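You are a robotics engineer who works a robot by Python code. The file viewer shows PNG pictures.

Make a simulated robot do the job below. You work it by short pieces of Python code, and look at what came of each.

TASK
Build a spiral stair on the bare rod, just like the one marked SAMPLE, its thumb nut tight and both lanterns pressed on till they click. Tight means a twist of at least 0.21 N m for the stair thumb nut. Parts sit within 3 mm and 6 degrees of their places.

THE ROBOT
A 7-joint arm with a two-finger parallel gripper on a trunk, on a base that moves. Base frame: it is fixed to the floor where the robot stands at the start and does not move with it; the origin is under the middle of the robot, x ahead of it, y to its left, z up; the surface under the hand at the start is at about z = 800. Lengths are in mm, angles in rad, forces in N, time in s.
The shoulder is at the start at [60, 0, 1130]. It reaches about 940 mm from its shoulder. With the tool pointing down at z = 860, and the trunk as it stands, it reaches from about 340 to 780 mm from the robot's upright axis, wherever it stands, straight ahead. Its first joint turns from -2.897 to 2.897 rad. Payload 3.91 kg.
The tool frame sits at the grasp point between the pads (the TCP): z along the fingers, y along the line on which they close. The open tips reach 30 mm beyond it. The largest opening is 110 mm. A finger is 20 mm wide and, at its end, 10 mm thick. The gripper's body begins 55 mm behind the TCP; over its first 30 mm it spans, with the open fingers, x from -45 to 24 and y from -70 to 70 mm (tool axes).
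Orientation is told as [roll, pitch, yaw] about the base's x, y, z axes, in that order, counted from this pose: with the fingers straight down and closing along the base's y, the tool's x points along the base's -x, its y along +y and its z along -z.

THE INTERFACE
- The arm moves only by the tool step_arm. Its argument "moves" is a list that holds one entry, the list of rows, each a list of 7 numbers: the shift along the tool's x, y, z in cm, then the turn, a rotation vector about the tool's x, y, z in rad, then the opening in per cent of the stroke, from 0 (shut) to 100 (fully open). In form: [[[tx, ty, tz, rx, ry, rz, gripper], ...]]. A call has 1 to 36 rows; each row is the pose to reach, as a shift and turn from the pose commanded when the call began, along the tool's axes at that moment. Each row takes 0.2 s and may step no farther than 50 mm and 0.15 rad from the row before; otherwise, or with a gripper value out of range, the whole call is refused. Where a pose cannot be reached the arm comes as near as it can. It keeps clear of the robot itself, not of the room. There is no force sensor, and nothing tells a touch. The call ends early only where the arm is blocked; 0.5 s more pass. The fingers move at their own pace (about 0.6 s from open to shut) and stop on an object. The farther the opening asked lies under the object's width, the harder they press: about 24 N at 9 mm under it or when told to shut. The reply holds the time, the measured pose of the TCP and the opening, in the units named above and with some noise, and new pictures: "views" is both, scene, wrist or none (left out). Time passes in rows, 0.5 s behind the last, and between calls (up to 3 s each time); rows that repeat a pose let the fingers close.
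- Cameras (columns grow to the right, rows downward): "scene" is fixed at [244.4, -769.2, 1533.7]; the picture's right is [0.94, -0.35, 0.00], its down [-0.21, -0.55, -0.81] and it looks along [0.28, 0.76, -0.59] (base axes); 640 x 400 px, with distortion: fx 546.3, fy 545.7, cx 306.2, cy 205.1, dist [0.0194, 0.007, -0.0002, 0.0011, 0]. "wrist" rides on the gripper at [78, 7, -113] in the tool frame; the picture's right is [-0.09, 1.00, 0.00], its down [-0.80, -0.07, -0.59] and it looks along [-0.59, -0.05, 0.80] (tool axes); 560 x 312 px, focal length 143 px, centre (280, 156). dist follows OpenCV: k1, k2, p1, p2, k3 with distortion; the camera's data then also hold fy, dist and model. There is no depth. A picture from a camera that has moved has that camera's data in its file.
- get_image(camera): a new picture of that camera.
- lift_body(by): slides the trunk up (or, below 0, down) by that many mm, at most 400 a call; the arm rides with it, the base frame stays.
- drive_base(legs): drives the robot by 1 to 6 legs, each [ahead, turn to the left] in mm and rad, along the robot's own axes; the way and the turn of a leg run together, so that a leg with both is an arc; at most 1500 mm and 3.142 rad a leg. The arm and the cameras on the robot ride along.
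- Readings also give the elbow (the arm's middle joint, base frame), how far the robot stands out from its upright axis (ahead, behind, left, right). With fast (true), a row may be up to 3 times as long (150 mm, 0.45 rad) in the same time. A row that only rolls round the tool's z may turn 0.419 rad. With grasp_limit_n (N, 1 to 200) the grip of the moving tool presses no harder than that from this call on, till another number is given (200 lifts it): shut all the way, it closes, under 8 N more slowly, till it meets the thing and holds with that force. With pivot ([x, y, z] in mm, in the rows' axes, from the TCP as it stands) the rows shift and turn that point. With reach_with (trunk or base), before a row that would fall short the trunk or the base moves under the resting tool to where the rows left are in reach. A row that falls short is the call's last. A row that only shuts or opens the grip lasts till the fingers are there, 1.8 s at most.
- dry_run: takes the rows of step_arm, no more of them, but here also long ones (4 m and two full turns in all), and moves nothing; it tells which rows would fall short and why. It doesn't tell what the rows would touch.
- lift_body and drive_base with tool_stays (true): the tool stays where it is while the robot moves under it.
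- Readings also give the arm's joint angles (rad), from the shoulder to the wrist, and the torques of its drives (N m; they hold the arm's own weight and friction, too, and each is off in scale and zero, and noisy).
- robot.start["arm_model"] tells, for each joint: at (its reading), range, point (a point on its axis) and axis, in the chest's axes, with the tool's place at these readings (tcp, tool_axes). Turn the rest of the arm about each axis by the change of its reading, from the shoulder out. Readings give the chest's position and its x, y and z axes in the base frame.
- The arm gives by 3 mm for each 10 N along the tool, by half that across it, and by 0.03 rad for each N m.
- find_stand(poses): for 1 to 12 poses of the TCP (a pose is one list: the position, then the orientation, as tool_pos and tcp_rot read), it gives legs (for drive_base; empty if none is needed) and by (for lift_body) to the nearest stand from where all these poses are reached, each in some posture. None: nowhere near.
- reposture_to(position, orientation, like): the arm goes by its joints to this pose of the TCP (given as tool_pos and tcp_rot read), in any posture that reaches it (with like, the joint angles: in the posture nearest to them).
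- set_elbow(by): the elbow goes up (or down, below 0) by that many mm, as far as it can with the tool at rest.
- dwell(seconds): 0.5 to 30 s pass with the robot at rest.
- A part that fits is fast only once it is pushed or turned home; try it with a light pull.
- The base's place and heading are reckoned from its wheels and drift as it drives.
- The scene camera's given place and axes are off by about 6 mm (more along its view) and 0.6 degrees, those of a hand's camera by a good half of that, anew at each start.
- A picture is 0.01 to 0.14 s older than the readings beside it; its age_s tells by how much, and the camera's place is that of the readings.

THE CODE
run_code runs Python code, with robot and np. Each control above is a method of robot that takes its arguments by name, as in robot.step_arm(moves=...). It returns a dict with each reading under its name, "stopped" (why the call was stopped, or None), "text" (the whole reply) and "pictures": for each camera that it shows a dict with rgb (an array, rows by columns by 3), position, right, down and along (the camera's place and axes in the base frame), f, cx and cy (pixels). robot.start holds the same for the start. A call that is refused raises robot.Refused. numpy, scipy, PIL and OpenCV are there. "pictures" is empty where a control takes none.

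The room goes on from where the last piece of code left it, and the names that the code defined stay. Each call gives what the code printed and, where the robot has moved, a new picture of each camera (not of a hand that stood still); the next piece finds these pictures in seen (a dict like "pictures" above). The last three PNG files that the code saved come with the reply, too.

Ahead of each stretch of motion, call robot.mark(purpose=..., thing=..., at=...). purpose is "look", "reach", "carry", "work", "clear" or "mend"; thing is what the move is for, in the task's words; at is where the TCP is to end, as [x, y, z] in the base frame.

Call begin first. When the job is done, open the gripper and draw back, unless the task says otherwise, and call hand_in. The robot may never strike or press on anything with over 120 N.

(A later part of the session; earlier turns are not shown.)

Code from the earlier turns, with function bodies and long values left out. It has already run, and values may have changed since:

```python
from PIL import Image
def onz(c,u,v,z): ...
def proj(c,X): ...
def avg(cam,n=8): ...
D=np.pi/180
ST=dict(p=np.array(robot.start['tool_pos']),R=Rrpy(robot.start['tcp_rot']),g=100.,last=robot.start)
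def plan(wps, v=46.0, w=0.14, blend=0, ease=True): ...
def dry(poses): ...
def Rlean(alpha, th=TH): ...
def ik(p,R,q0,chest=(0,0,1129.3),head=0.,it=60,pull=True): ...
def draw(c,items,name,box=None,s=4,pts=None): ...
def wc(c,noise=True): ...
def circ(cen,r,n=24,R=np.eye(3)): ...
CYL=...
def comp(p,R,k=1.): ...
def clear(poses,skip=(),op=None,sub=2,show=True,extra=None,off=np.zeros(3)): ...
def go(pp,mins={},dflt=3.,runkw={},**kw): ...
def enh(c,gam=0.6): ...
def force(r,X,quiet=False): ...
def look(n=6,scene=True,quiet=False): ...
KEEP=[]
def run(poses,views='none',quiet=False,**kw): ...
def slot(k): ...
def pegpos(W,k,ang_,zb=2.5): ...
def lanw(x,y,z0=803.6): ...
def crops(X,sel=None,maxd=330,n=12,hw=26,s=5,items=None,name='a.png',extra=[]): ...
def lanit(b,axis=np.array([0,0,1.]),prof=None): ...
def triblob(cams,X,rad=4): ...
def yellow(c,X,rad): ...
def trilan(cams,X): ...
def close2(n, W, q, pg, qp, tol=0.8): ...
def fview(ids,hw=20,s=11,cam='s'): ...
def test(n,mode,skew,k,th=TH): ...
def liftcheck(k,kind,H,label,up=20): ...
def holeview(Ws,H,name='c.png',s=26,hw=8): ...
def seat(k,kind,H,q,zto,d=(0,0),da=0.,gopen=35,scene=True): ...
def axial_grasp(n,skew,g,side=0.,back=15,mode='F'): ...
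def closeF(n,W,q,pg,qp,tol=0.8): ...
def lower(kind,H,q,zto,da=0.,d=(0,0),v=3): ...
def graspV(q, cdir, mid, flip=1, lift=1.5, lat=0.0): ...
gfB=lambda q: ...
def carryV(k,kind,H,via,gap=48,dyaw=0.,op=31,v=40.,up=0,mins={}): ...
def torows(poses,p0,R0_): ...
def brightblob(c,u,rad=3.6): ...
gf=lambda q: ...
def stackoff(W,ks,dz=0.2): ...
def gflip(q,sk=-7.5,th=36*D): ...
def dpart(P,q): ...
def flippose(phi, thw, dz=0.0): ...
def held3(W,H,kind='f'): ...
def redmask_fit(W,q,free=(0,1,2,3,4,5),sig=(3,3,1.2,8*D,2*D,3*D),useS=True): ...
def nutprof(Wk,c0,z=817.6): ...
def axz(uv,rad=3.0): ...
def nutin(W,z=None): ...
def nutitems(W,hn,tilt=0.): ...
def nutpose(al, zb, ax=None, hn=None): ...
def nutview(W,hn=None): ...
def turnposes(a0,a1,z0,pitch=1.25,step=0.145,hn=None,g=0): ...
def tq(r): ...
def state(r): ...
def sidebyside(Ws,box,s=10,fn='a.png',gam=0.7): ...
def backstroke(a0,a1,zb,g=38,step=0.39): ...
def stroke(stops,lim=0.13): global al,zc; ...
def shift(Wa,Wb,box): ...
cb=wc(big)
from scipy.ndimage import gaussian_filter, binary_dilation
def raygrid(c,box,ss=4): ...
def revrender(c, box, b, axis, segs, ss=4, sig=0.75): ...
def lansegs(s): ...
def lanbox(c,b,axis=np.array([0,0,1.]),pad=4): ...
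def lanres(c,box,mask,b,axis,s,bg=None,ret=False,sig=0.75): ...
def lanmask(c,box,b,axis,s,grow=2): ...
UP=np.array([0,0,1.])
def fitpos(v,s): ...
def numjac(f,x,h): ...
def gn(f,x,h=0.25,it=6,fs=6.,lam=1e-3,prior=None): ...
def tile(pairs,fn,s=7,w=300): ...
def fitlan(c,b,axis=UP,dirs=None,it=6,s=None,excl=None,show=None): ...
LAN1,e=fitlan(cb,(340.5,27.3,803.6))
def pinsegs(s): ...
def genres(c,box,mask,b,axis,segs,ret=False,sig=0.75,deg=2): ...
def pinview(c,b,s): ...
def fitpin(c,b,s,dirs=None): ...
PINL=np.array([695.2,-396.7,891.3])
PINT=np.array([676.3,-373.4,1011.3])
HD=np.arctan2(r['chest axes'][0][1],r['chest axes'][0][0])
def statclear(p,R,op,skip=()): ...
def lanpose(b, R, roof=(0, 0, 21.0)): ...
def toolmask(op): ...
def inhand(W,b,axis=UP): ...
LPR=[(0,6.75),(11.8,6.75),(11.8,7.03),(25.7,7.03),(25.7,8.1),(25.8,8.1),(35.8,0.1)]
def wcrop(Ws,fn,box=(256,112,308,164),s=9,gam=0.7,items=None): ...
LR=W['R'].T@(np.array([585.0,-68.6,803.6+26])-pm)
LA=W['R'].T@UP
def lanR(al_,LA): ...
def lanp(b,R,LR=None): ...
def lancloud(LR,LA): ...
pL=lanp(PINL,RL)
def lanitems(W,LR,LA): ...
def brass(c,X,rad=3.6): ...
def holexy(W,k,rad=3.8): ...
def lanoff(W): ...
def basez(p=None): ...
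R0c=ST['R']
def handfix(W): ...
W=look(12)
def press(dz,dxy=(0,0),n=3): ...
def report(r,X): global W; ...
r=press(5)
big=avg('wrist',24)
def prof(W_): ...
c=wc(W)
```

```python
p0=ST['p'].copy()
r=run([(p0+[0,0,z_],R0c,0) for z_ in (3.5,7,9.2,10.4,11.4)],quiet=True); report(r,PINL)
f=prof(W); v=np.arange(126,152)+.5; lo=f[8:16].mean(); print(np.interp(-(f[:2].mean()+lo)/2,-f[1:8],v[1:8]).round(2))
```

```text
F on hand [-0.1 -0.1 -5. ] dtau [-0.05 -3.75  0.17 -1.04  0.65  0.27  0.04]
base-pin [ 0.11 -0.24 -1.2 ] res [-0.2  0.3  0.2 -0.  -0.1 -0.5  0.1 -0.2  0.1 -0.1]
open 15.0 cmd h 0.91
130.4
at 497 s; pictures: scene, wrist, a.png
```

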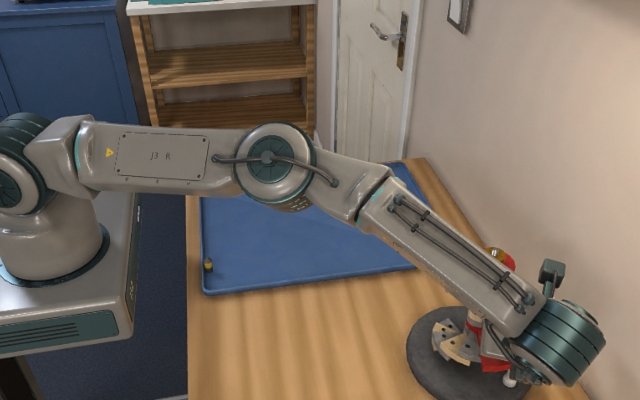

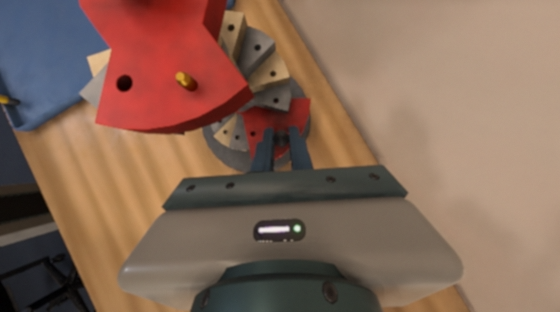

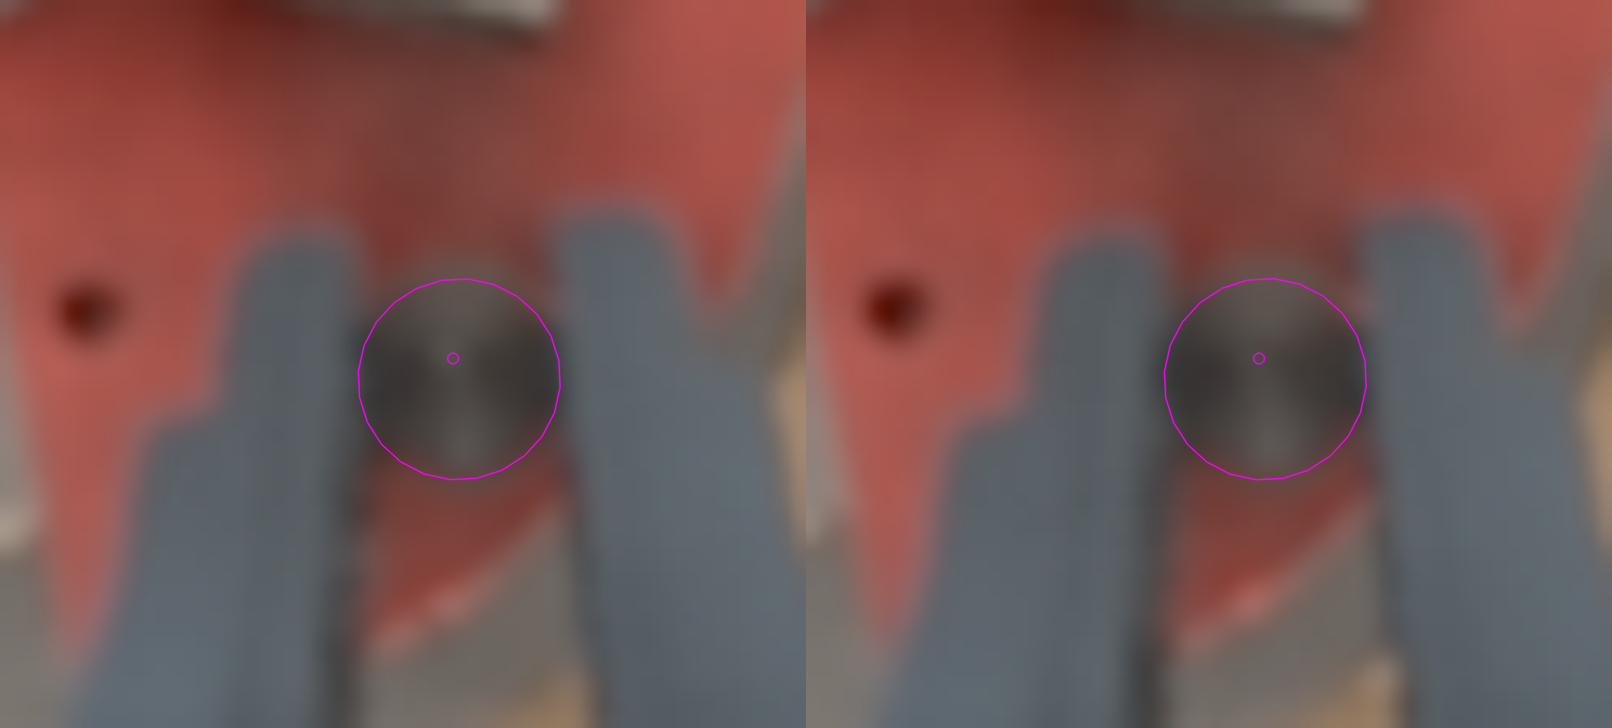

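```python
CYL['lanL']=(PINL[0],PINL[1],8.3,928,891)
r=ST['last']; CH=np.array(r['chest position'])
ROOFV=np.array([0,0,17.5])
for al_ in (-10,-50,-100,-138):
    for th in (0,10,20):
        R=Rlean(al_,th*D); p=lanpose(LAN1,R,ROOFV); qq=np.array([-0.3,0.5,-0.3,2.4,0.5,0.5,0]); qq[6]=np.clip(-(al_-10)*D-0.3,-2.8,2.8); q,e,e2=ik(p,R,qq,CH,HD,pull=False)
        t=robot.dry_run(moves=[torows([(ST['p']+[-120,-20,40],ST['R'],30),(np.array([500,-250,960.]),Rlean((al_-126)/2,(th+38)/2*D),30),(p+[0,0,60],R,30),(p,R,30)],ST['p'],ST['R'])])['text']
        print(al_,th,statclear(p,R,30),q.round(2),round(e,1),t[:200])
```

```text
-10 0 {'rim': 2.6, 'lan1': 6.9, 'floor': 13.5} [-0.16  0.67  0.19  2.57  0.61 -0.21 -0.28] 49.9 would fall short: row 3, 4 (row 3: joint 4 at its end (1 is at the shoulder); short by 74.0 mm and 0.244 rad; the last pose is in reach with the trunk moved by -250.0 mm; with reach_with the robot loo
-10 10 {'rim': 4.5, 'lan1': 6.8, 'floor': 12.0} [-0.3   0.67 -0.    2.55  0.56  0.1  -0.26] 0.0 would fall short: row 3, 4 (row 3: joint 4 at its end (1 is at the shoulder); short by 18.0 mm and 0.052 rad; another posture of the arm reaches the last pose; with reach_with the robot looks for a pl
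-10 20 {'rim': 5.4, 'lan1': 6.8, 'floor': 10.8} [-0.36  0.72 -0.11  2.43  0.47  0.37 -0.2 ] 0.0 every row is in reach
-50 0 {'rim': 2.6, 'lan1': 6.9, 'floor': 13.5} [-0.16  0.67  0.19  2.57  0.61 -0.21  0.42] 49.9 would fall short: row 3, 4 (row 3: joint 4 at its end (1 is at the shoulder); short by 82.0 mm and 0.175 rad; the last pose is in reach with the trunk moved by -250.0 mm; with reach_with the robot loo
-50 10 {'rim': 1.2, 'lan1': 6.8, 'floor': 12.0} [ 0.01  0.69  0.23  2.57  0.68 -0.02  0.2 ] 13.9 would fall short: row 3, 4 (row 3: joint 4 at its end (1 is at the shoulder); short by 44.0 mm and 0.087 rad; the last pose is in reach with the trunk moved by -200.0 mm; with reach_with the robot loo
-50 20 {'rim': -0.1, 'lan1': 6.8, 'floor': 10.8} [0.05 0.72 0.17 2.51 0.69 0.21 0.1 ] 0.0 every row is in reach
-100 0 {'rim': 2.6, 'lan1': 6.9, 'floor': 13.5} [-0.16  0.67  0.19  2.57  0.61 -0.21  1.29] 49.9 would fall short: row 3, 4 (row 3: joint 4 at its end (1 is at the shoulder); short by 94.0 mm and 0.105 rad; the last pose is in reach with the trunk moved by -250.0 mm; with reach_with the robot loo
-100 10 {'rim': 1.1, 'lan1': 6.8, 'floor': 12.0} [ 0.33  0.76  0.52  2.57  0.63 -0.3   1.02] 65.0 would fall short: row 3, 4 (row 3: joint 4 at its end (1 is at the shoulder); short by 93.0 mm and 0.105 rad; the last pose is in reach with the trunk moved by -250.0 mm; with reach_with the robot loo
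-100 20 {'rim': -0.1, 'lan1': 6.8, 'floor': 10.8} [ 0.69  0.91  0.7   2.57  0.67 -0.31  0.75] 65.8 would fall short: row 3, 4 (row 3: joint 4 at its end (1 is at the shoulder); short by 85.0 mm and 0.07 rad; the last pose is in reach with the trunk moved by -300.0 mm; with reach_with the robot look
-138 0 {'rim': 2.6, 'lan1': 6.9, 'floor': 13.5} [-0.16  0.67  0.19  2.57  0.61 -0.21  1.95] 49.9 would fall short: row 3, 4 (row 3: joint 4 at its end (1 is at the shoulder); short by 111.0 mm and 0.122 rad; the last pose is in reach with the trunk moved by -250.0 mm; with reach_with the robot lo
-138 10 {'rim': 1.7, 'lan1': 6.8, 'floor': 12.0} [ 0.31  0.76  0.54  2.57  0.53 -0.47  1.83] 99.7 would fall short: row 3, 4 (row 3: joint 4 at its end (1 is at the shoulder); short by 131.0 mm and 0.105 rad; the last pose is in reach with the trunk moved by -300.0 mm; with reach_with the robot lo
-138 20 {'rim': -0.1, 'lan1': 6.8, 'floor': 10.8} [ 0.64  0.9   0.69  2.57  0.35 -0.65  1.73] 139.7 would fall short: row 3, 4 (row 3: joint 4 at its end (1 is at the shoulder); short by 143.0 mm and 0.087 rad; the last pose is in reach with the trunk moved by -350.0 mm; with reach_with the robot lo
at 497 s; pictures: scene, wrist
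```

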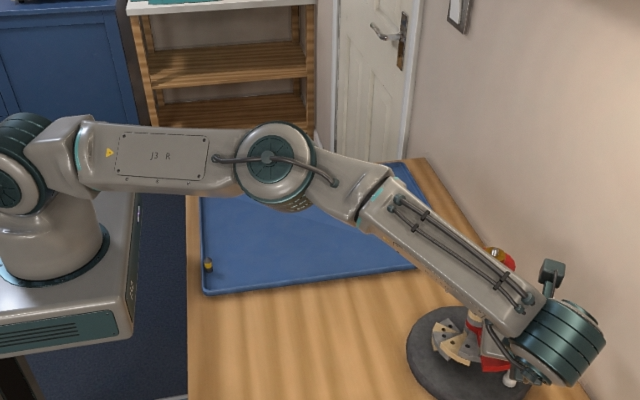

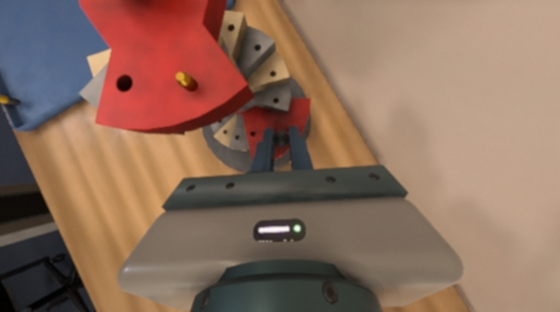

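```python
p0,R0c=ST['p'].copy(),ST['R']
TH2=20*D; ROOF2=np.array([2.,0,17.]); Rg=Rlean(-10,TH2); pg=lanpose(LAN1,Rg,ROOF2); ph=pg-30*Rg[:,2]; print(statclear(pg,Rg,28))
pb=p0-42*R0c[:,2]
g_=ST['g']; ST['g']=28
pa=[(p0-10*R0c[:,2],R0c,28),(p0-26*R0c[:,2],R0c,28),(pb,R0c,28)]
print(clear(pa))
sv=(ST['p'],ST['R']); ST['p']=pb
wps=[(np.array([570,-432,975.]),Rlean(-120,36*D),28,40),(np.array([505,-300,965.]),Rlean(-85,28*D),30),(np.array([425,-80,935.]),Rlean(-30,23*D),32),(ph+[22,-12,28],Rg,32),(ph,Rg,32,28)]
pp=plan(wps,blend=2.2); print(len(pp)); cl=clear(pp); ST['p']=sv[0]; ST['g']=g_
t=dry(pa+pp); print(t)
if 'every row' in t and min(cl.values())>8:
    robot.mark(purpose='clear',thing='lantern',at=[float(x) for x in pb])
    r=run([(p0,R0c,28)]+pa,quiet=True); print(r['opening'])
    robot.mark(purpose='reach',thing='lantern',at=[float(x) for x in pg])
    r=run(pp); W=look(12); cw=wc(W); b,e=fitlan(cw,LAN1,show='a.png'); print(b.round(2),e,'vs',LAN1.round(2))
    uu=proj(cw,LAN1+[0,0,20])[0].astype(int); draw(enh(cw,0.7),lanit(b,prof=LPR)(cw)[1:],'b.png',(uu[0]-35,uu[1]-28,uu[0]+35,uu[1]+32),12)
    cs=wc(W['scene']); uu=proj(cs,PINL+[0,0,15])[0].astype(int); draw(enh(cs,0.7),lanit(PINL,prof=LPR)(cs),'c.png',(uu[0]-22,uu[1]-20,uu[0]+22,uu[1]+20),20)
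```

```text
{'rim': 4.8, 'lan1': 5.8, 'floor': 9.7}
clear {'lanL': 6.2, 'sL': 13.0, 'pinL': 14.7}
{'lanL': 6.2, 'sL': 13.0, 'pinL': 14.7}
20
clear {'lan1': 11.7}
every row is in reach
30.9
t 502.9 open 34.4 q [-0.9   0.8  -0.72  2.43  1.    0.71 -0.7 ] chest z 1130.4
at [356.09  24.86 874.  ] err [-2.17 -0.01  0.92] [-0.17 -0.19  0.11]
[339.86  26.43 803.6 ] 2.35 vs [340.58  27.99 803.6 ]
at 503 s; pictures: scene, wrist, a.png, b.png, c.png
```

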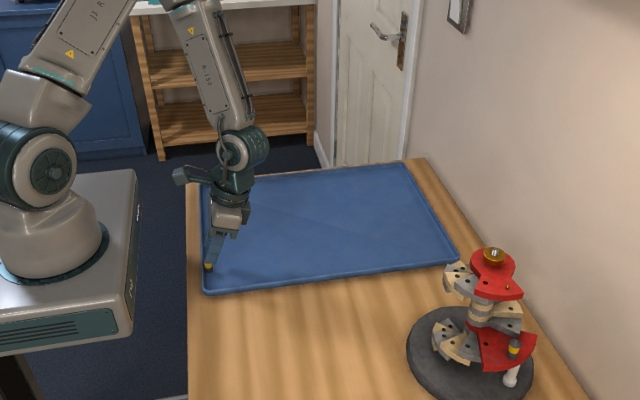

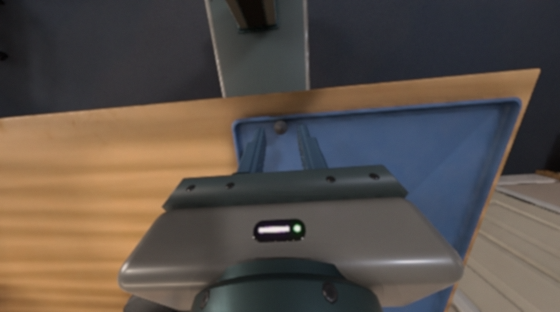

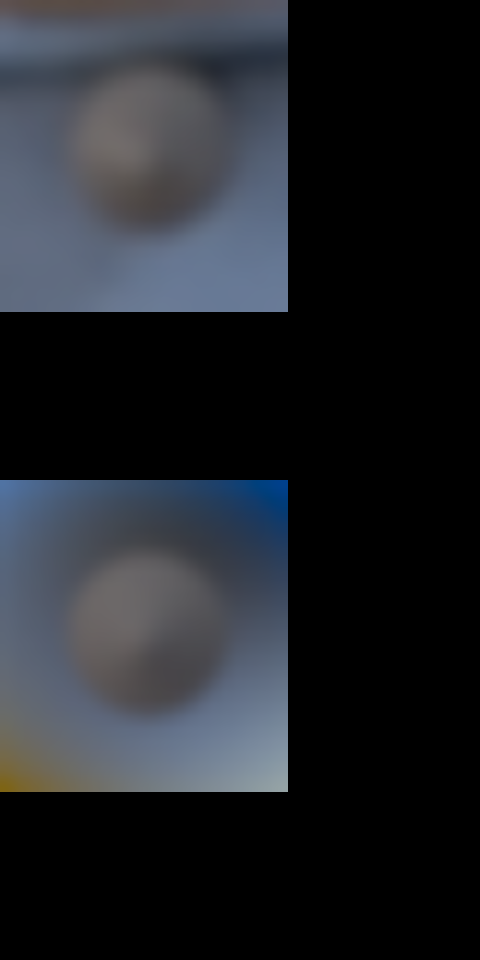

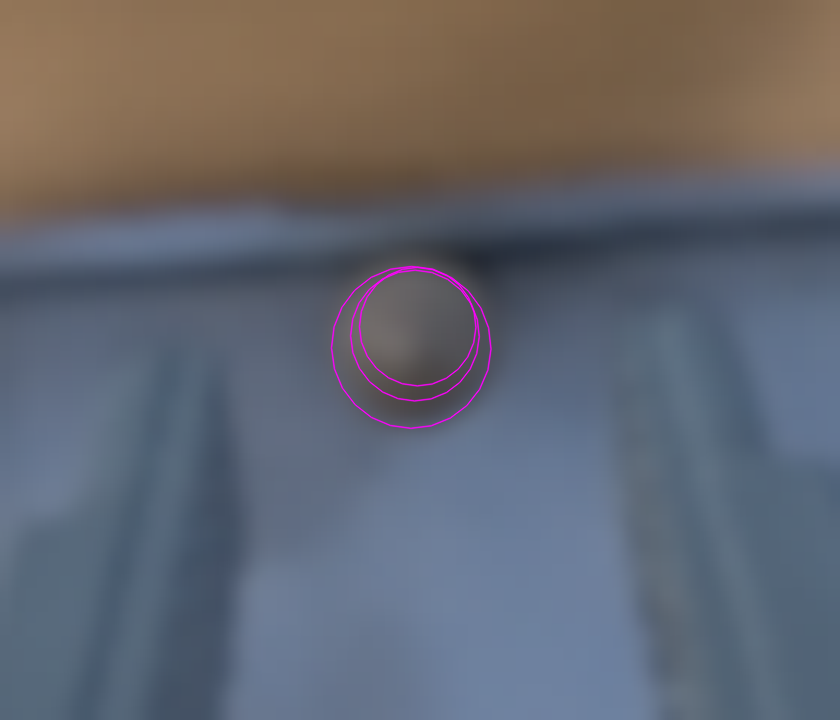

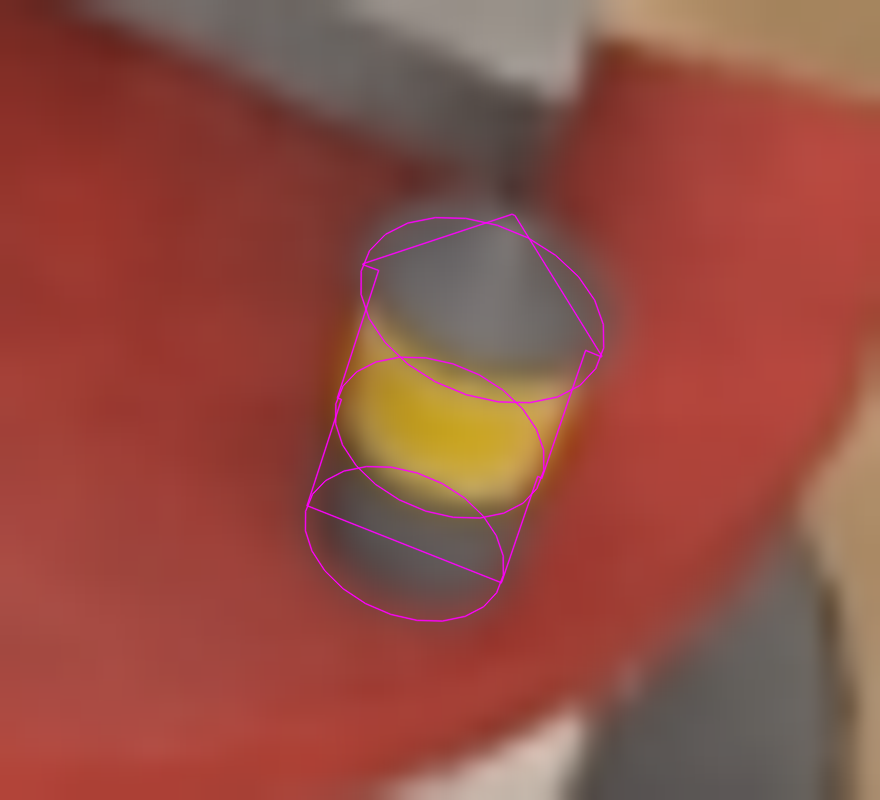

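```python
S_L=avg('scene',24); cs=wc(S_L)
def pinsegs(s): r_,h=s[:2]; return [(0,r_,h*0.5,r_,1),(h*0.5,r_,h-0.8,r_,2),(h-0.8,r_,h,r_-0.8,3)]
def fitpin(c,b,s=(2.5,6),dirs=None,deg=1):
    b=np.array(b,float); dirs=np.eye(3)[:2] if dirs is None else np.array(dirs)
    for rep in range(2):
        uv=proj(c,b+[0,0,3])[0].astype(int); box=(uv[0]-9,uv[1]-9,uv[0]+10,uv[1]+10); cov,_=revrender(c,box,b,UP,pinsegs(s)); m=binary_dilation(sum(cov.values())>0.2,iterations=3)
        d,e=gn(lambda d:genres(c,box,m,b+d@dirs,UP,pinsegs(s),deg=deg),np.zeros(len(dirs)),it=6); b=b+d@dirs
    return b,round(e,1),genres(c,box,m,b,UP,pinsegs(s),ret=True,deg=deg)
PLs,e,pr=fitpin(cb,PINL); PTs,e2,pr2=fitpin(cb,PINT); print('scene pins',PLs.round(2),e,PTs.round(2),e2)
print('brass blob',onz(cb,*brass(cb,PINL+[0,0,4],3),891.3+4.5).round(2),onz(cb,*brass(cb,PINT+[0,0,4],3),1011.3+4.5).round(2))
lat=np.array([np.cos(-48*D),np.sin(-48*D),0])
bL,e=fitlan(cs,PLs,dirs=[lat,UP],show='a.png'); print('lantern L rel pin',((bL-PLs)@lat).round(2),(bL-PLs)[2].round(2),e)
tile([pr,pr2],'b.png',14,266)
LAN1=np.array([339.7,26.7,803.6]); CYL['lan1']=(*LAN1[:2],8.2,840)
pg=lanpose(LAN1,Rg,ROOF2); pc,Rc=comp(pg,Rg,0.7)
r=go(plan([(pc,Rc,26,14)]),mins=dict(lan1=1),off=0.7*ST['err']); W=look(12)
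cw=wc(W); b,e=fitlan(cw,LAN1,excl=toolmask(W['op'])); print(b.round(2),e,'roof in tool',inhand(W,b)[0].round(2)); print(statclear(W['p'],W['R'],W['op']))
uu=proj(cw,LAN1+[0,0,20])[0].astype(int); draw(enh(cw,0.7),lanit(b,prof=LPR)(cw)[1:],'c.png',(uu[0]-35,uu[1]-28,uu[0]+35,uu[1]+32),13)
```

```text
scene pins [ 694.85 -397.12  891.3 ] 6.2 [ 677.02 -372.43 1011.3 ] 8.5
brass blob [ 695.51 -396.68  895.8 ] [ 675.56 -373.83 1015.8 ]
lantern L rel pin -0.08 2.26 5.57
clear {'rim': 4.6, 'lan1': 6.1, 'floor': 9.7}
t 504.1 open 28.1 q [-0.83  0.87 -0.62  2.43  1.1   0.65 -0.79] chest z 1130.4
at [348.17  26.23 842.8 ] err [-0.63  0.86 -1.44] [-0.04 -0.04  0.13]
[339.87  26.16 803.6 ] 3.18 roof in tool [ 3.13 -1.51 15.2 ]
{'rim': 3.2, 'lan1': 4.8, 'floor': 7.6}
at 504 s; pictures: scene, wrist, a.png, b.png, c.png
```

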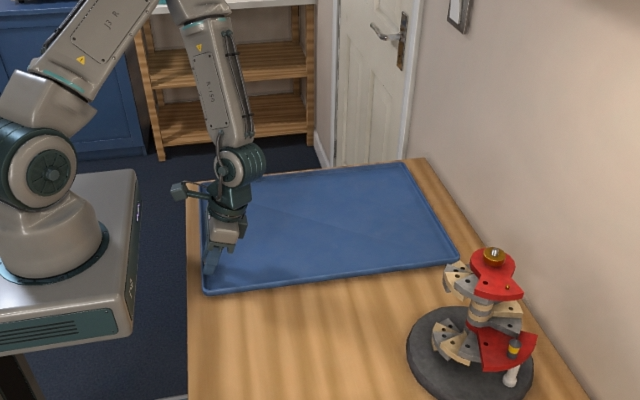

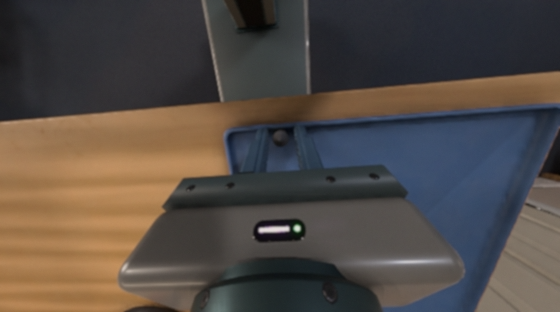

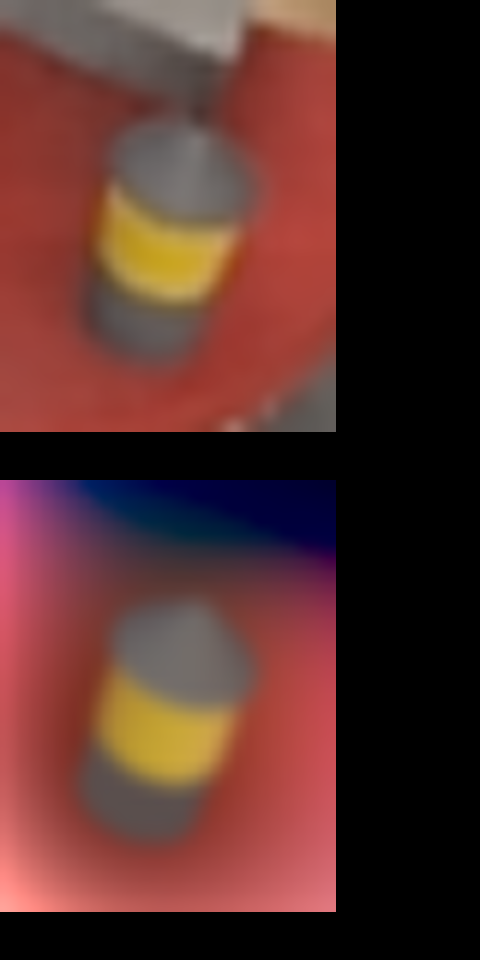

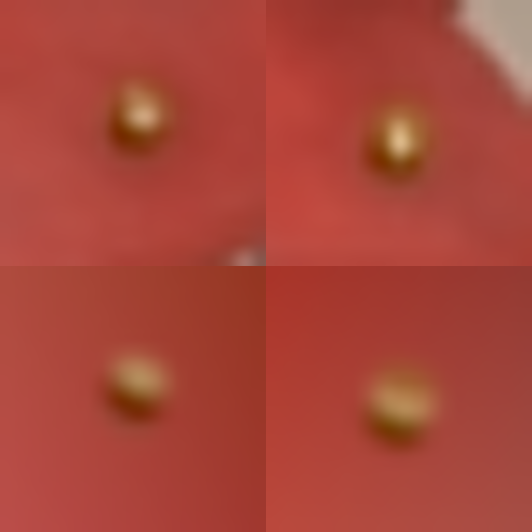

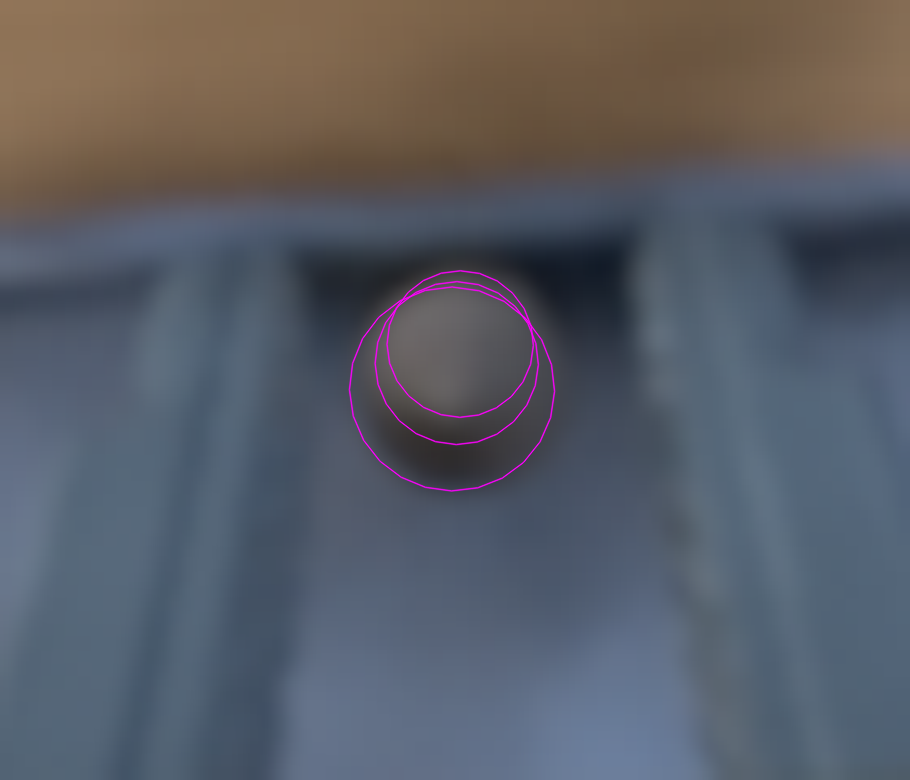

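```python
Wpre=W
p1=ST['p']+ST['R']@np.array([0.3,-1.3,-1.0])
r=run([(p1,ST['R'],22),(p1,ST['R'],19),(p1,ST['R'],0)]); W=look(12); cw=wc(W); Wg=W
LR=inhand(W,np.r_[b[:2],803.6])[0]; print(LR.round(2)); LA=W['R'].T@UP
wcrop([Wpre,W],'a.png',s=14,gam=0.55,items=[[],lanitems(W,LR*[1,0,1],LA)])
```

```text
t 505.0 open 15.2 q [-0.83  0.87 -0.62  2.43  1.1   0.65 -0.79] chest z 1130.4
at [348.15  23.94 844.56] err [-0.48 -0.13 -0.72] [-0.03 -0.04  0.18]
[ 2.88  0.75 16.99]
at 505 s; pictures: scene, wrist, a.png
```

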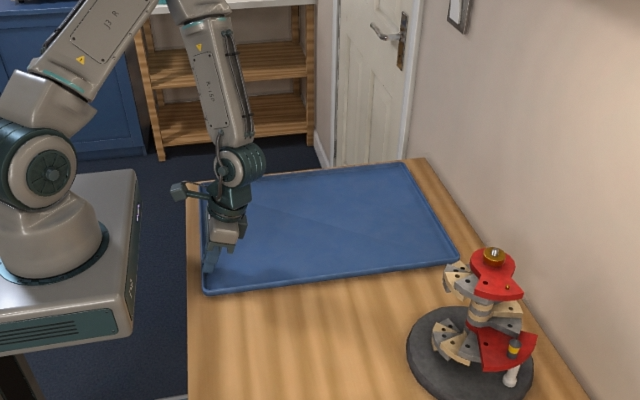

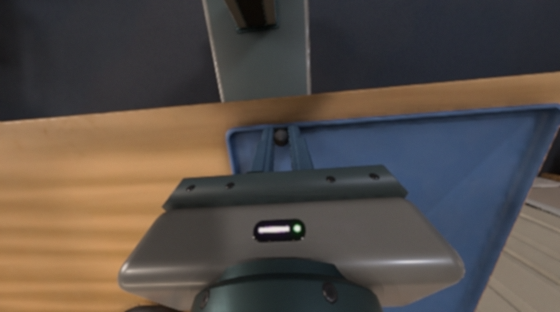

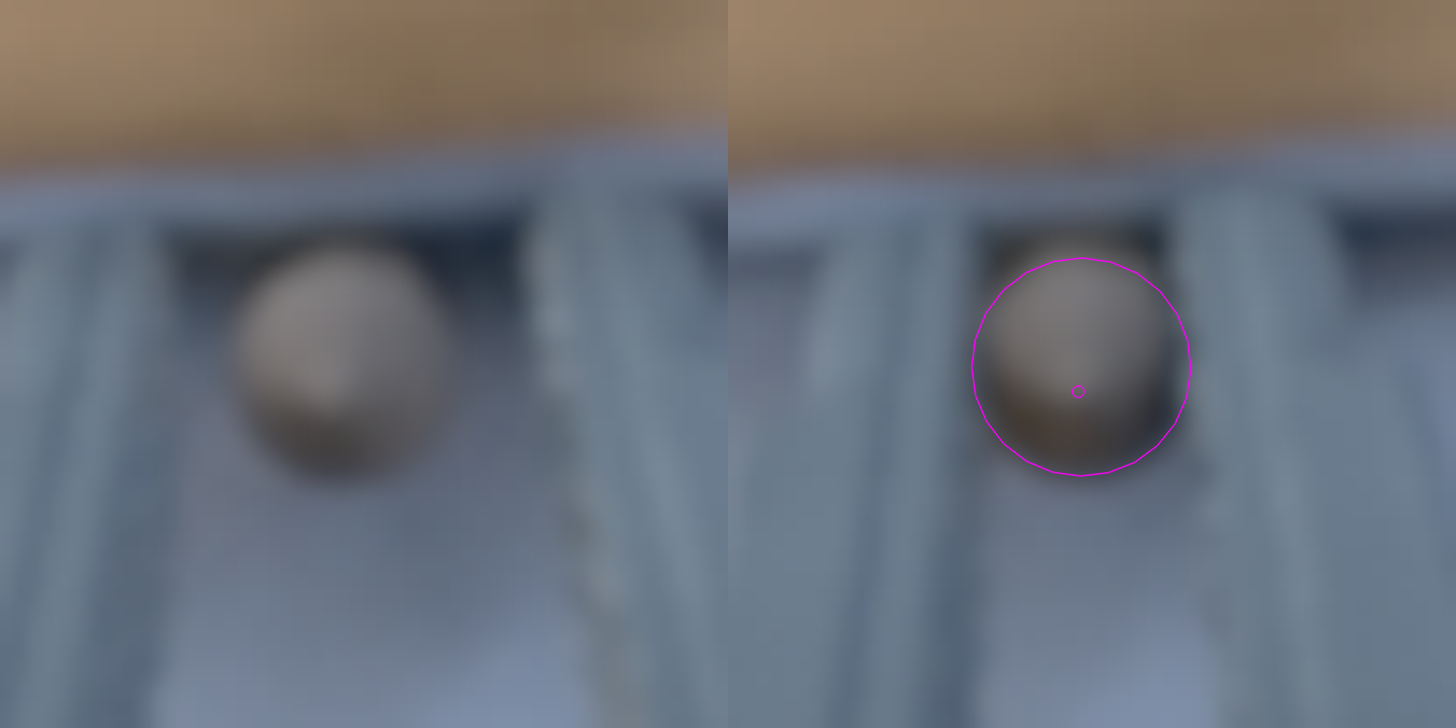

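```python
LR=np.array([2.85,0,16.7]); EX=lancloud(LR,LA); CYL.pop('lan1',None)
ALT=43; RT=lanR(ALT,LA); uo=np.array([np.cos(ALT*D),np.sin(ALT*D),0])
pT=lanp(PINT,RT); pH=lanp(PINT-23*uo+[0,0,17],RT)
p0,R0c=ST['p'].copy(),ST['R']
wps=[(p0+[4,0,42],R0c,0,20),(lanp((420,-70,900),lanR(0,LA)),lanR(0,LA),0,36),(lanp((545,-300,1030),lanR(28,LA)),lanR(28,LA),0,42),(lanp((620,-385,1038),RT),RT,0,36),(pH,RT,0,22)]
pp=plan(wps,blend=2.2); print(len(pp))
robot.mark(purpose='carry',thing='lantern',at=[float(x) for x in pT])
r=go(pp,mins=dict(rim=1.5),op=15,extra=EX); W=look(16); cw=wc(W); F=force(r,PINT); cs=wc(W['scene'])
wcrop([Wg,W],'a.png',box=(256,110,308,174),s=13,gam=0.6,items=[lanitems(Wg,LR,LA),lanitems(W,LR,LA)+[circ(PINT,2.5),circ(PINT+[0,0,6],1.7)]])
base=W['p']+W['R']@(LR-26*LA); uu=proj(cs,base+[0,0,12])[0].astype(int); draw(enh(cs,0.7),lanit(base,W['R']@LA,prof=LPR)(cs)[:1],'b.png',(uu[0]-28,uu[1]-28,uu[0]+28,uu[1]+24),16)
```

```text
20
clear {'rim': 4.0, 'floor': 12.6, 'tT': 17.1, 'pinT': 17.4}
t 509.5 open 15.2 q [ 0.05  1.11 -0.79  0.78  0.35  1.48 -1.46] chest z 1129.2
at [ 665.3  -382.93 1067.51] err [-0.35  0.42 -1.49] [ 0.38  0.04 -0.14]
F on hand [ 0.  -0.6 -0.3] dtau [-0.35 -0.47  0.16  0.29  0.09 -0.01 -0.04]
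at 509 s; pictures: scene, wrist, a.png, b.png
```

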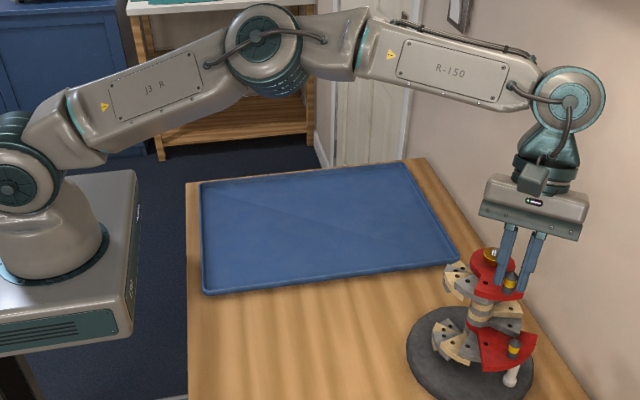

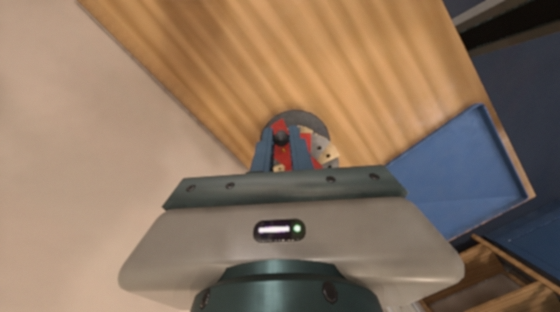

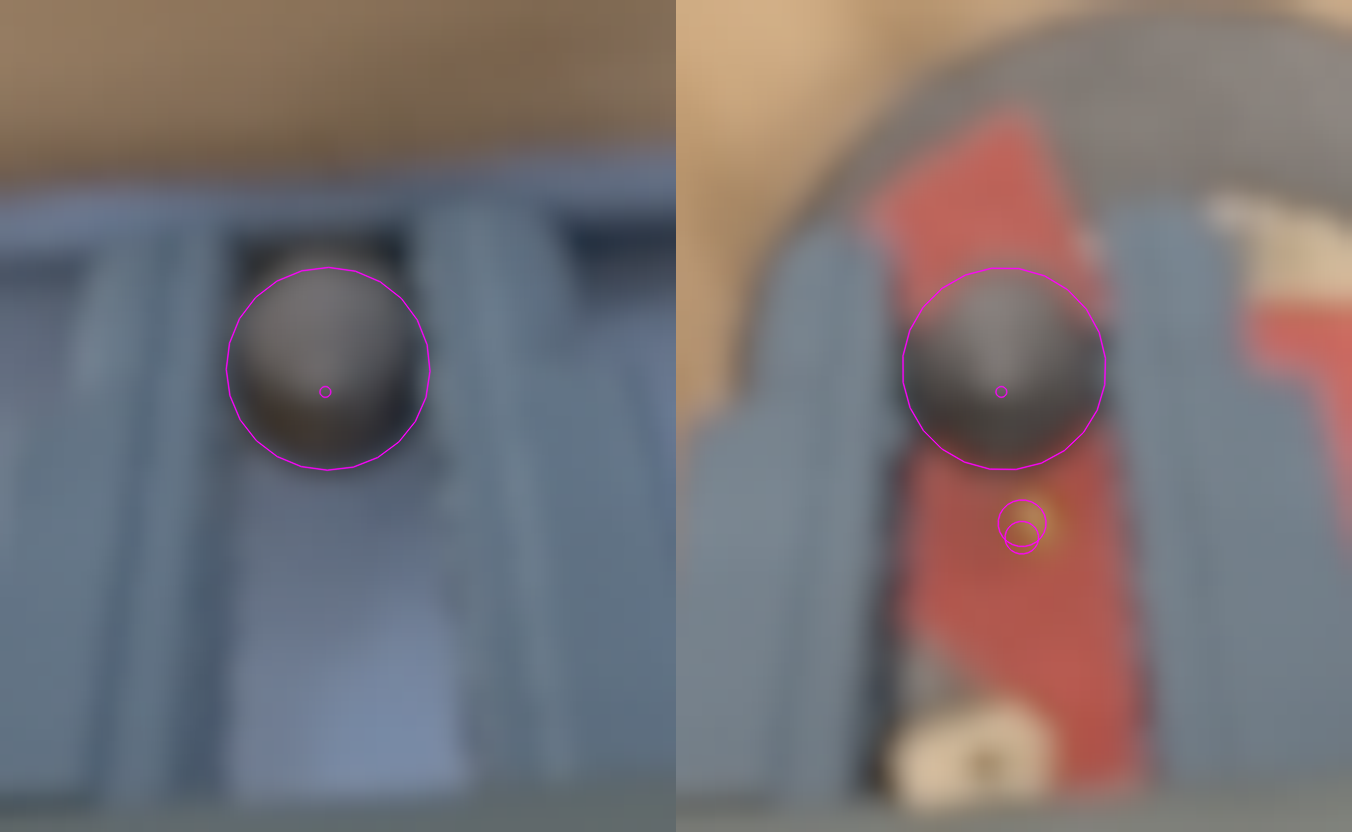

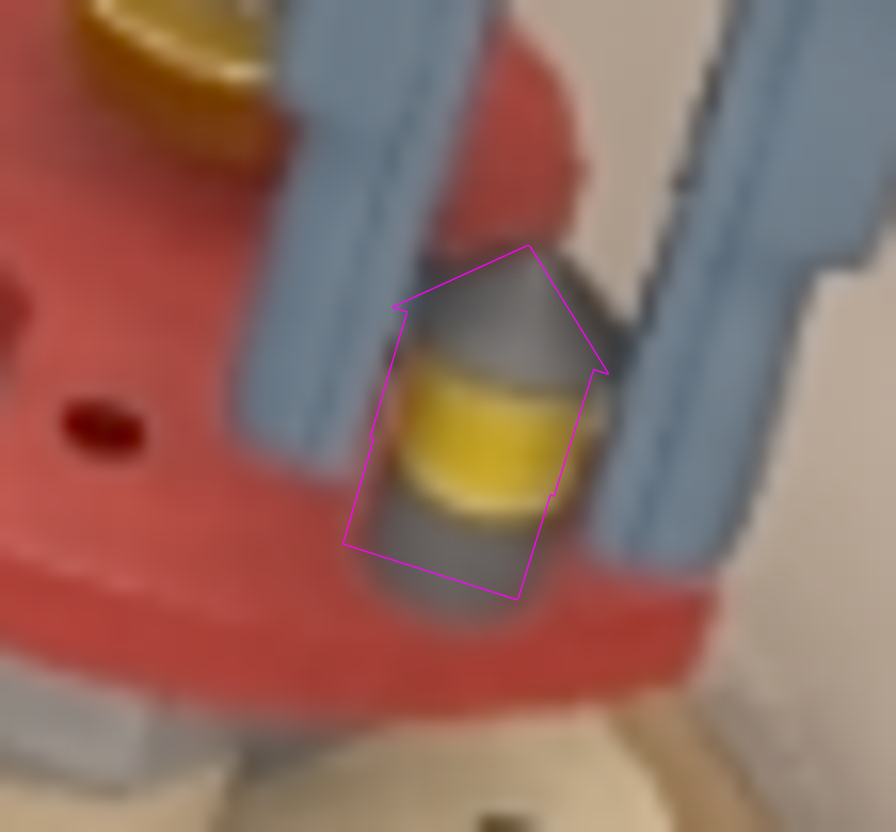

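```python
uv=brass(cw,PINT+[-1,1,5]); PTm=onz(cw,*uv,PINT[2]+5.5); print(uv.round(2),PTm.round(2))
H16=holexy(W,16); print('T hole',H16.round(2),proj(cw,np.r_[H16,1011.3]))
base=W['p']+W['R']@(LR-26*LA); print('base',base.round(2),'tilt',(W['R']@LA).round(4))
rad=np.array([np.cos(43*D),np.sin(43*D),0]); lat=np.array([np.cos(-47*D),np.sin(-47*D),0])
bs,e=fitlan(cs,base+1.3*lat+[0,0,2],dirs=[lat,UP]); print('scene - hand',((bs-base)@lat).round(2),(bs-base)[2].round(2),e)
Wh0=W
dv=np.r_[PTm[:2]-base[:2],PINT[2]+9.5-base[2]]; print(dv,'cmd base after',(ST['p']+dv+ST['R']@(LR-26*LA)).round(2))
r=go(plan([(ST['p']+dv,ST['R'],0,12)]),mins=dict(pinT=1,tT=0.5),op=15,extra=EX); W=look(16); F=force(r,PINT)
PTb=np.r_[onz(cb,*brass(cb,PINT+[0,0,4],3),1011.3+4.5)[:2],1011.3]
def toff(W,show=True):
    cw=wc(W); cs=wc(W['scene']); base=W['p']+W['R']@(LR-26*LA); d=holexy(W,16)-H16; o=np.r_[base[:2]-PTm[:2]-d,0]
    bs,e=fitlan(cs,PTb+[0,0,base[2]-1011.3+1.5],dirs=[lat,UP])
    print('wrist: lat %.2f rad %.2f h %.2f | scene: lat %.2f h %.2f (e %.1f)'%(o@lat,o@rad,base[2]-1011.3,(bs-PTb)@lat,bs[2]-1011.3,e))
    if show:
        uu=proj(cs,PINT+[0,0,14])[0].astype(int); T=[]
        for k in (KEEP[-2],W):
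            draw(enh(wc(k['scene']),0.7),[circ(PTb,6.75)],'b.png',(uu[0]-24,uu[1]-24,uu[0]+22,uu[1]+20),16); T.append(np.array(Image.open('b.png')))
        Image.fromarray(np.hstack(T)).save('b.png')
        wcrop([KEEP[-2],W],'a.png',box=(256,110,320,166),s=11,gam=0.6,items=[lanitems(x,LR,LA)+[circ(np.r_[H16,1011.3],3.2)] for x in (KEEP[-2],W)])
toff(W)
```

```text
[283.83 150.28] [ 674.24 -372.96 1016.8 ]
T hole [ 652.54 -354.56] [[304.69260831 145.19131031]]
base [ 659.09 -388.38 1026.78] tilt [ 0.0006 -0.0067  1.    ]
scene - hand 1.32 1.37 10.14
[15.14480601 15.41190691 -5.97903727] cmd base after [ 674.62 -373.67 1022.32]
clear {'tT': 3.0, 'pinT': 5.0}
t 510.5 open 15.2 q [ 0.04  1.13 -0.78  0.73  0.35  1.51 -1.42] chest z 1129.2
at [ 680.21 -368.52 1061.12] err [-0.58 -0.57 -1.9 ] [ 0.33 -0.   -0.16]
F on hand [ 0.1 -0.3  0.7] dtau [ 0.11  0.38  0.5  -0.12  0.12  0.17  0.06]
wrist: lat -0.39 rad -3.37 h 9.09 | scene: lat 0.64 h 9.50 (e 11.5)
at 511 s; pictures: scene, wrist, b.png, a.png
```

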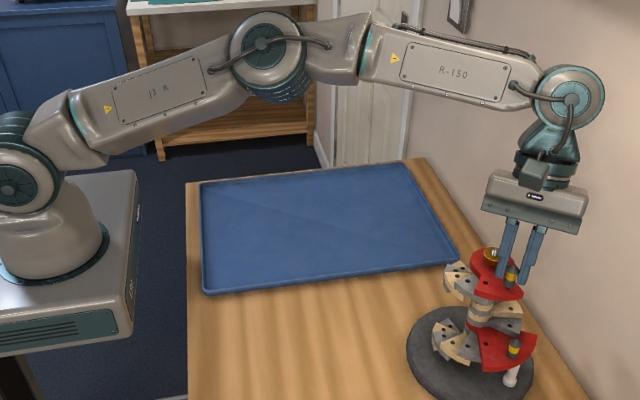

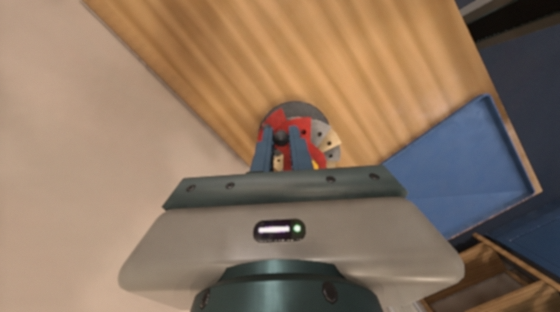

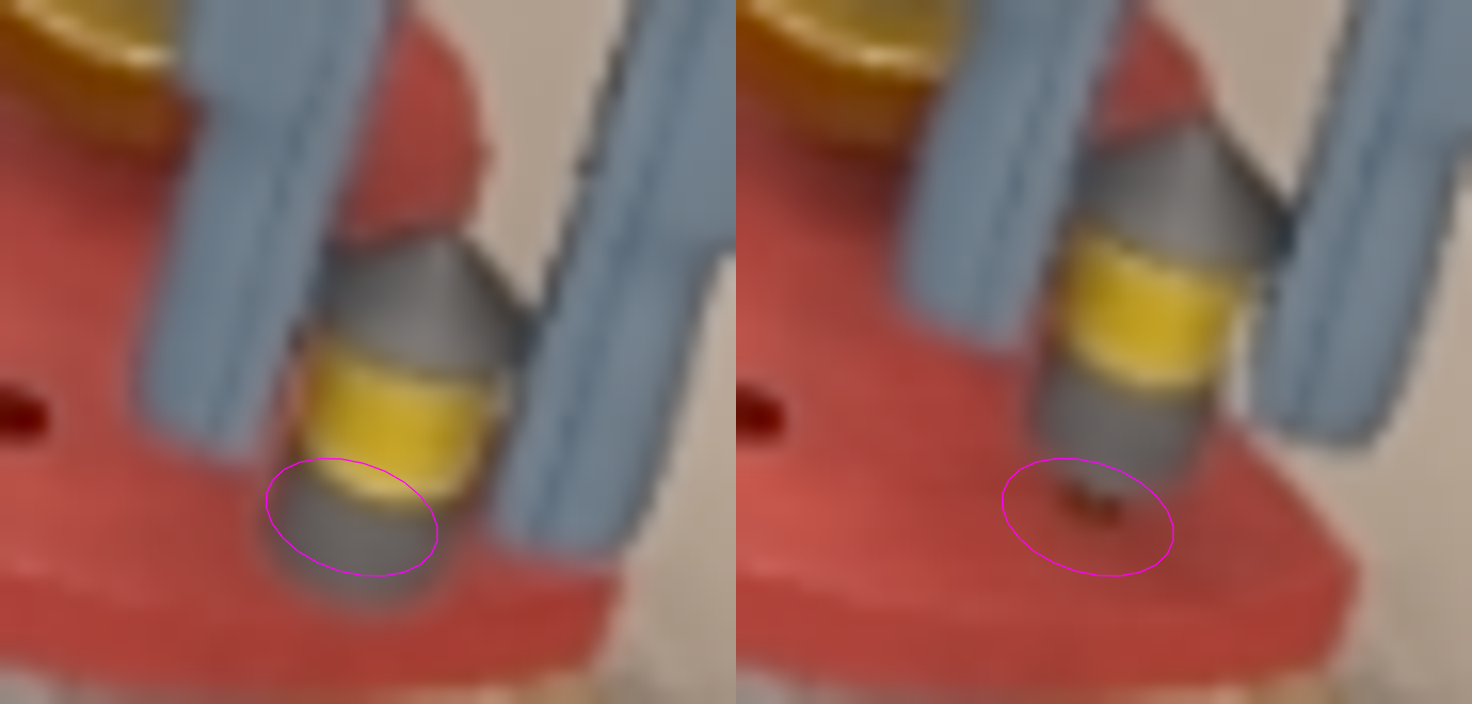

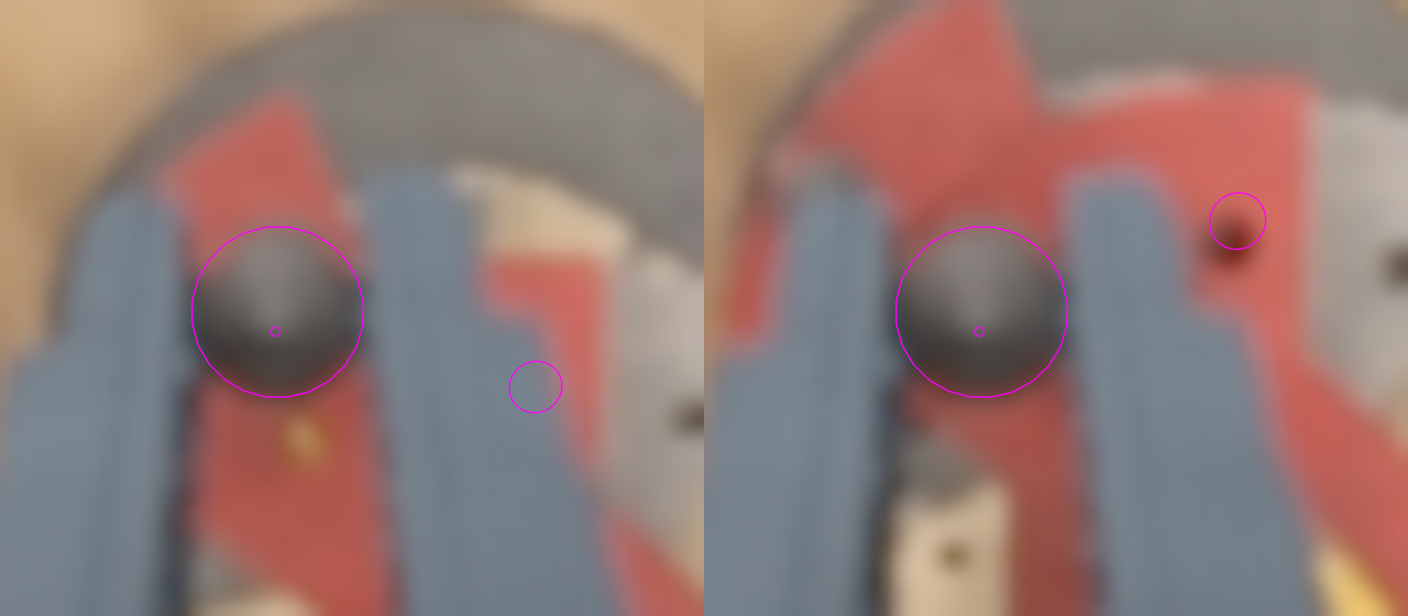

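```python
ds=[]
for k in (15,14,13):
    a_,b_=holexy(Wh0,k),holexy(W,k); ds.append(b_-a_); print(k,a_.round(2),(b_-a_).round(2),proj(wc(Wh0),np.r_[a_,slot(k)[2]]).round(0))
d=np.mean(ds[:2],0); H16=holexy(W,16)-d; print(H16)
base=W['p']+W['R']@(LR-26*LA); o=np.r_[base[:2]-PTm[:2]-d,0]; print('lat',(o@lat).round(2),'rad',(o@rad).round(2))
toff(W,False)
cs=wc(W['scene']); uu=proj(cs,PINT+[0,0,8])[0].astype(int); T=[]
for c in (cb,cs):
    draw(enh(c,0.7),[np.array([PTb+2.5*s*lat+[0,0,h] for s,h in((-1,0),(-1,6),(1,6),(1,0))]),np.array([PTb+6.75*s*lat+[0,0,h] for s,h in((-1,9.5),(-1,35),(1,35),(1,9.5))])],'b.png',(uu[0]-12,uu[1]-18,uu[0]+14,uu[1]+10),28); T.append(np.array(Image.open('b.png')))
Image.fromarray(np.hstack(T)).save('b.png')
```

```text
15 [ 643.64 -332.6 ] [ 0.46 -0.21] [[319. 148.]]
14 [ 644.73 -309.54] [ 0.01 -0.09] [[328. 156.]]
13 [ 657.31 -288.91] [ 0.22 -0.73] [[330. 167.]]
[ 654.82134316 -353.42487383]
lat 0.34 rad -0.93
wrist: lat 0.34 rad -0.93 h 9.09 | scene: lat 0.64 h 9.50 (e 11.5)
at 511 s; pictures: b.png
```

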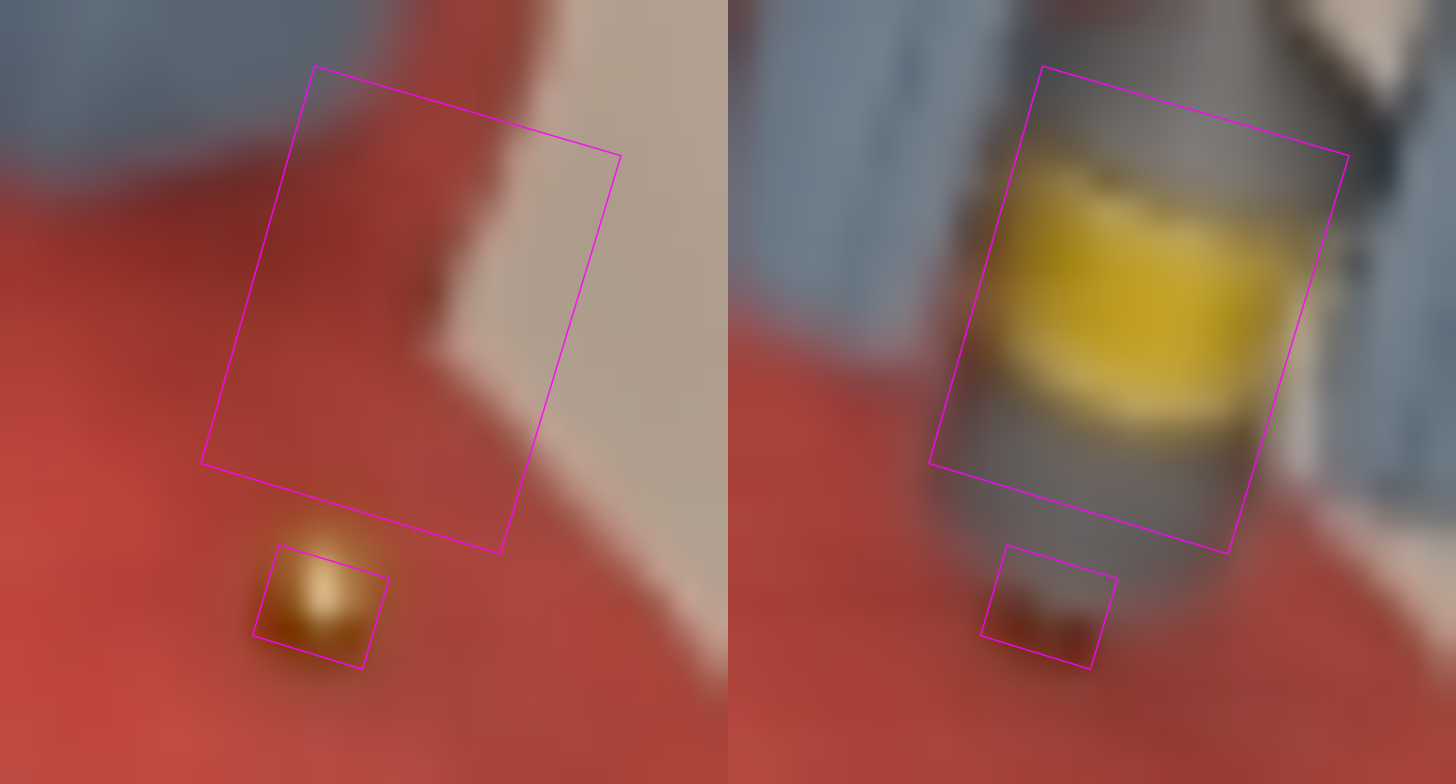

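```python
p0=ST['p'].copy(); R0c=ST['R']; dd=-0.4*lat+0.9*rad
r=run([(p0+dd*0.9+[0,0,-1.2],R0c,0),(p0+dd+[0,0,-2.6],R0c,0),(p0+dd+[0,0,-4.3],R0c,0),(p0+dd+[0,0,-6],R0c,0)]); W=look(16); F=force(r,PINT); toff(W); print('cmd h',basez()[2]-PINT[2])
```

```text
t 512.2 open 15.2 q [ 0.04  1.14 -0.78  0.74  0.35  1.5  -1.41] chest z 1129.1
at [ 680.78 -367.18 1055.22] err [-0.4  -0.14 -1.8 ] [ 0.25 -0.04 -0.22]
F on hand [-0.4 -1.9  0. ] dtau [-1.64  0.46  0.56 -0.14  0.26  0.23  0.04]
wrist: lat -0.23 rad 0.45 h 3.19 | scene: lat -0.01 h 4.76 (e 9.8)
cmd h 5.020962725433151
at 512 s; pictures: scene, wrist, b.png, a.png
```

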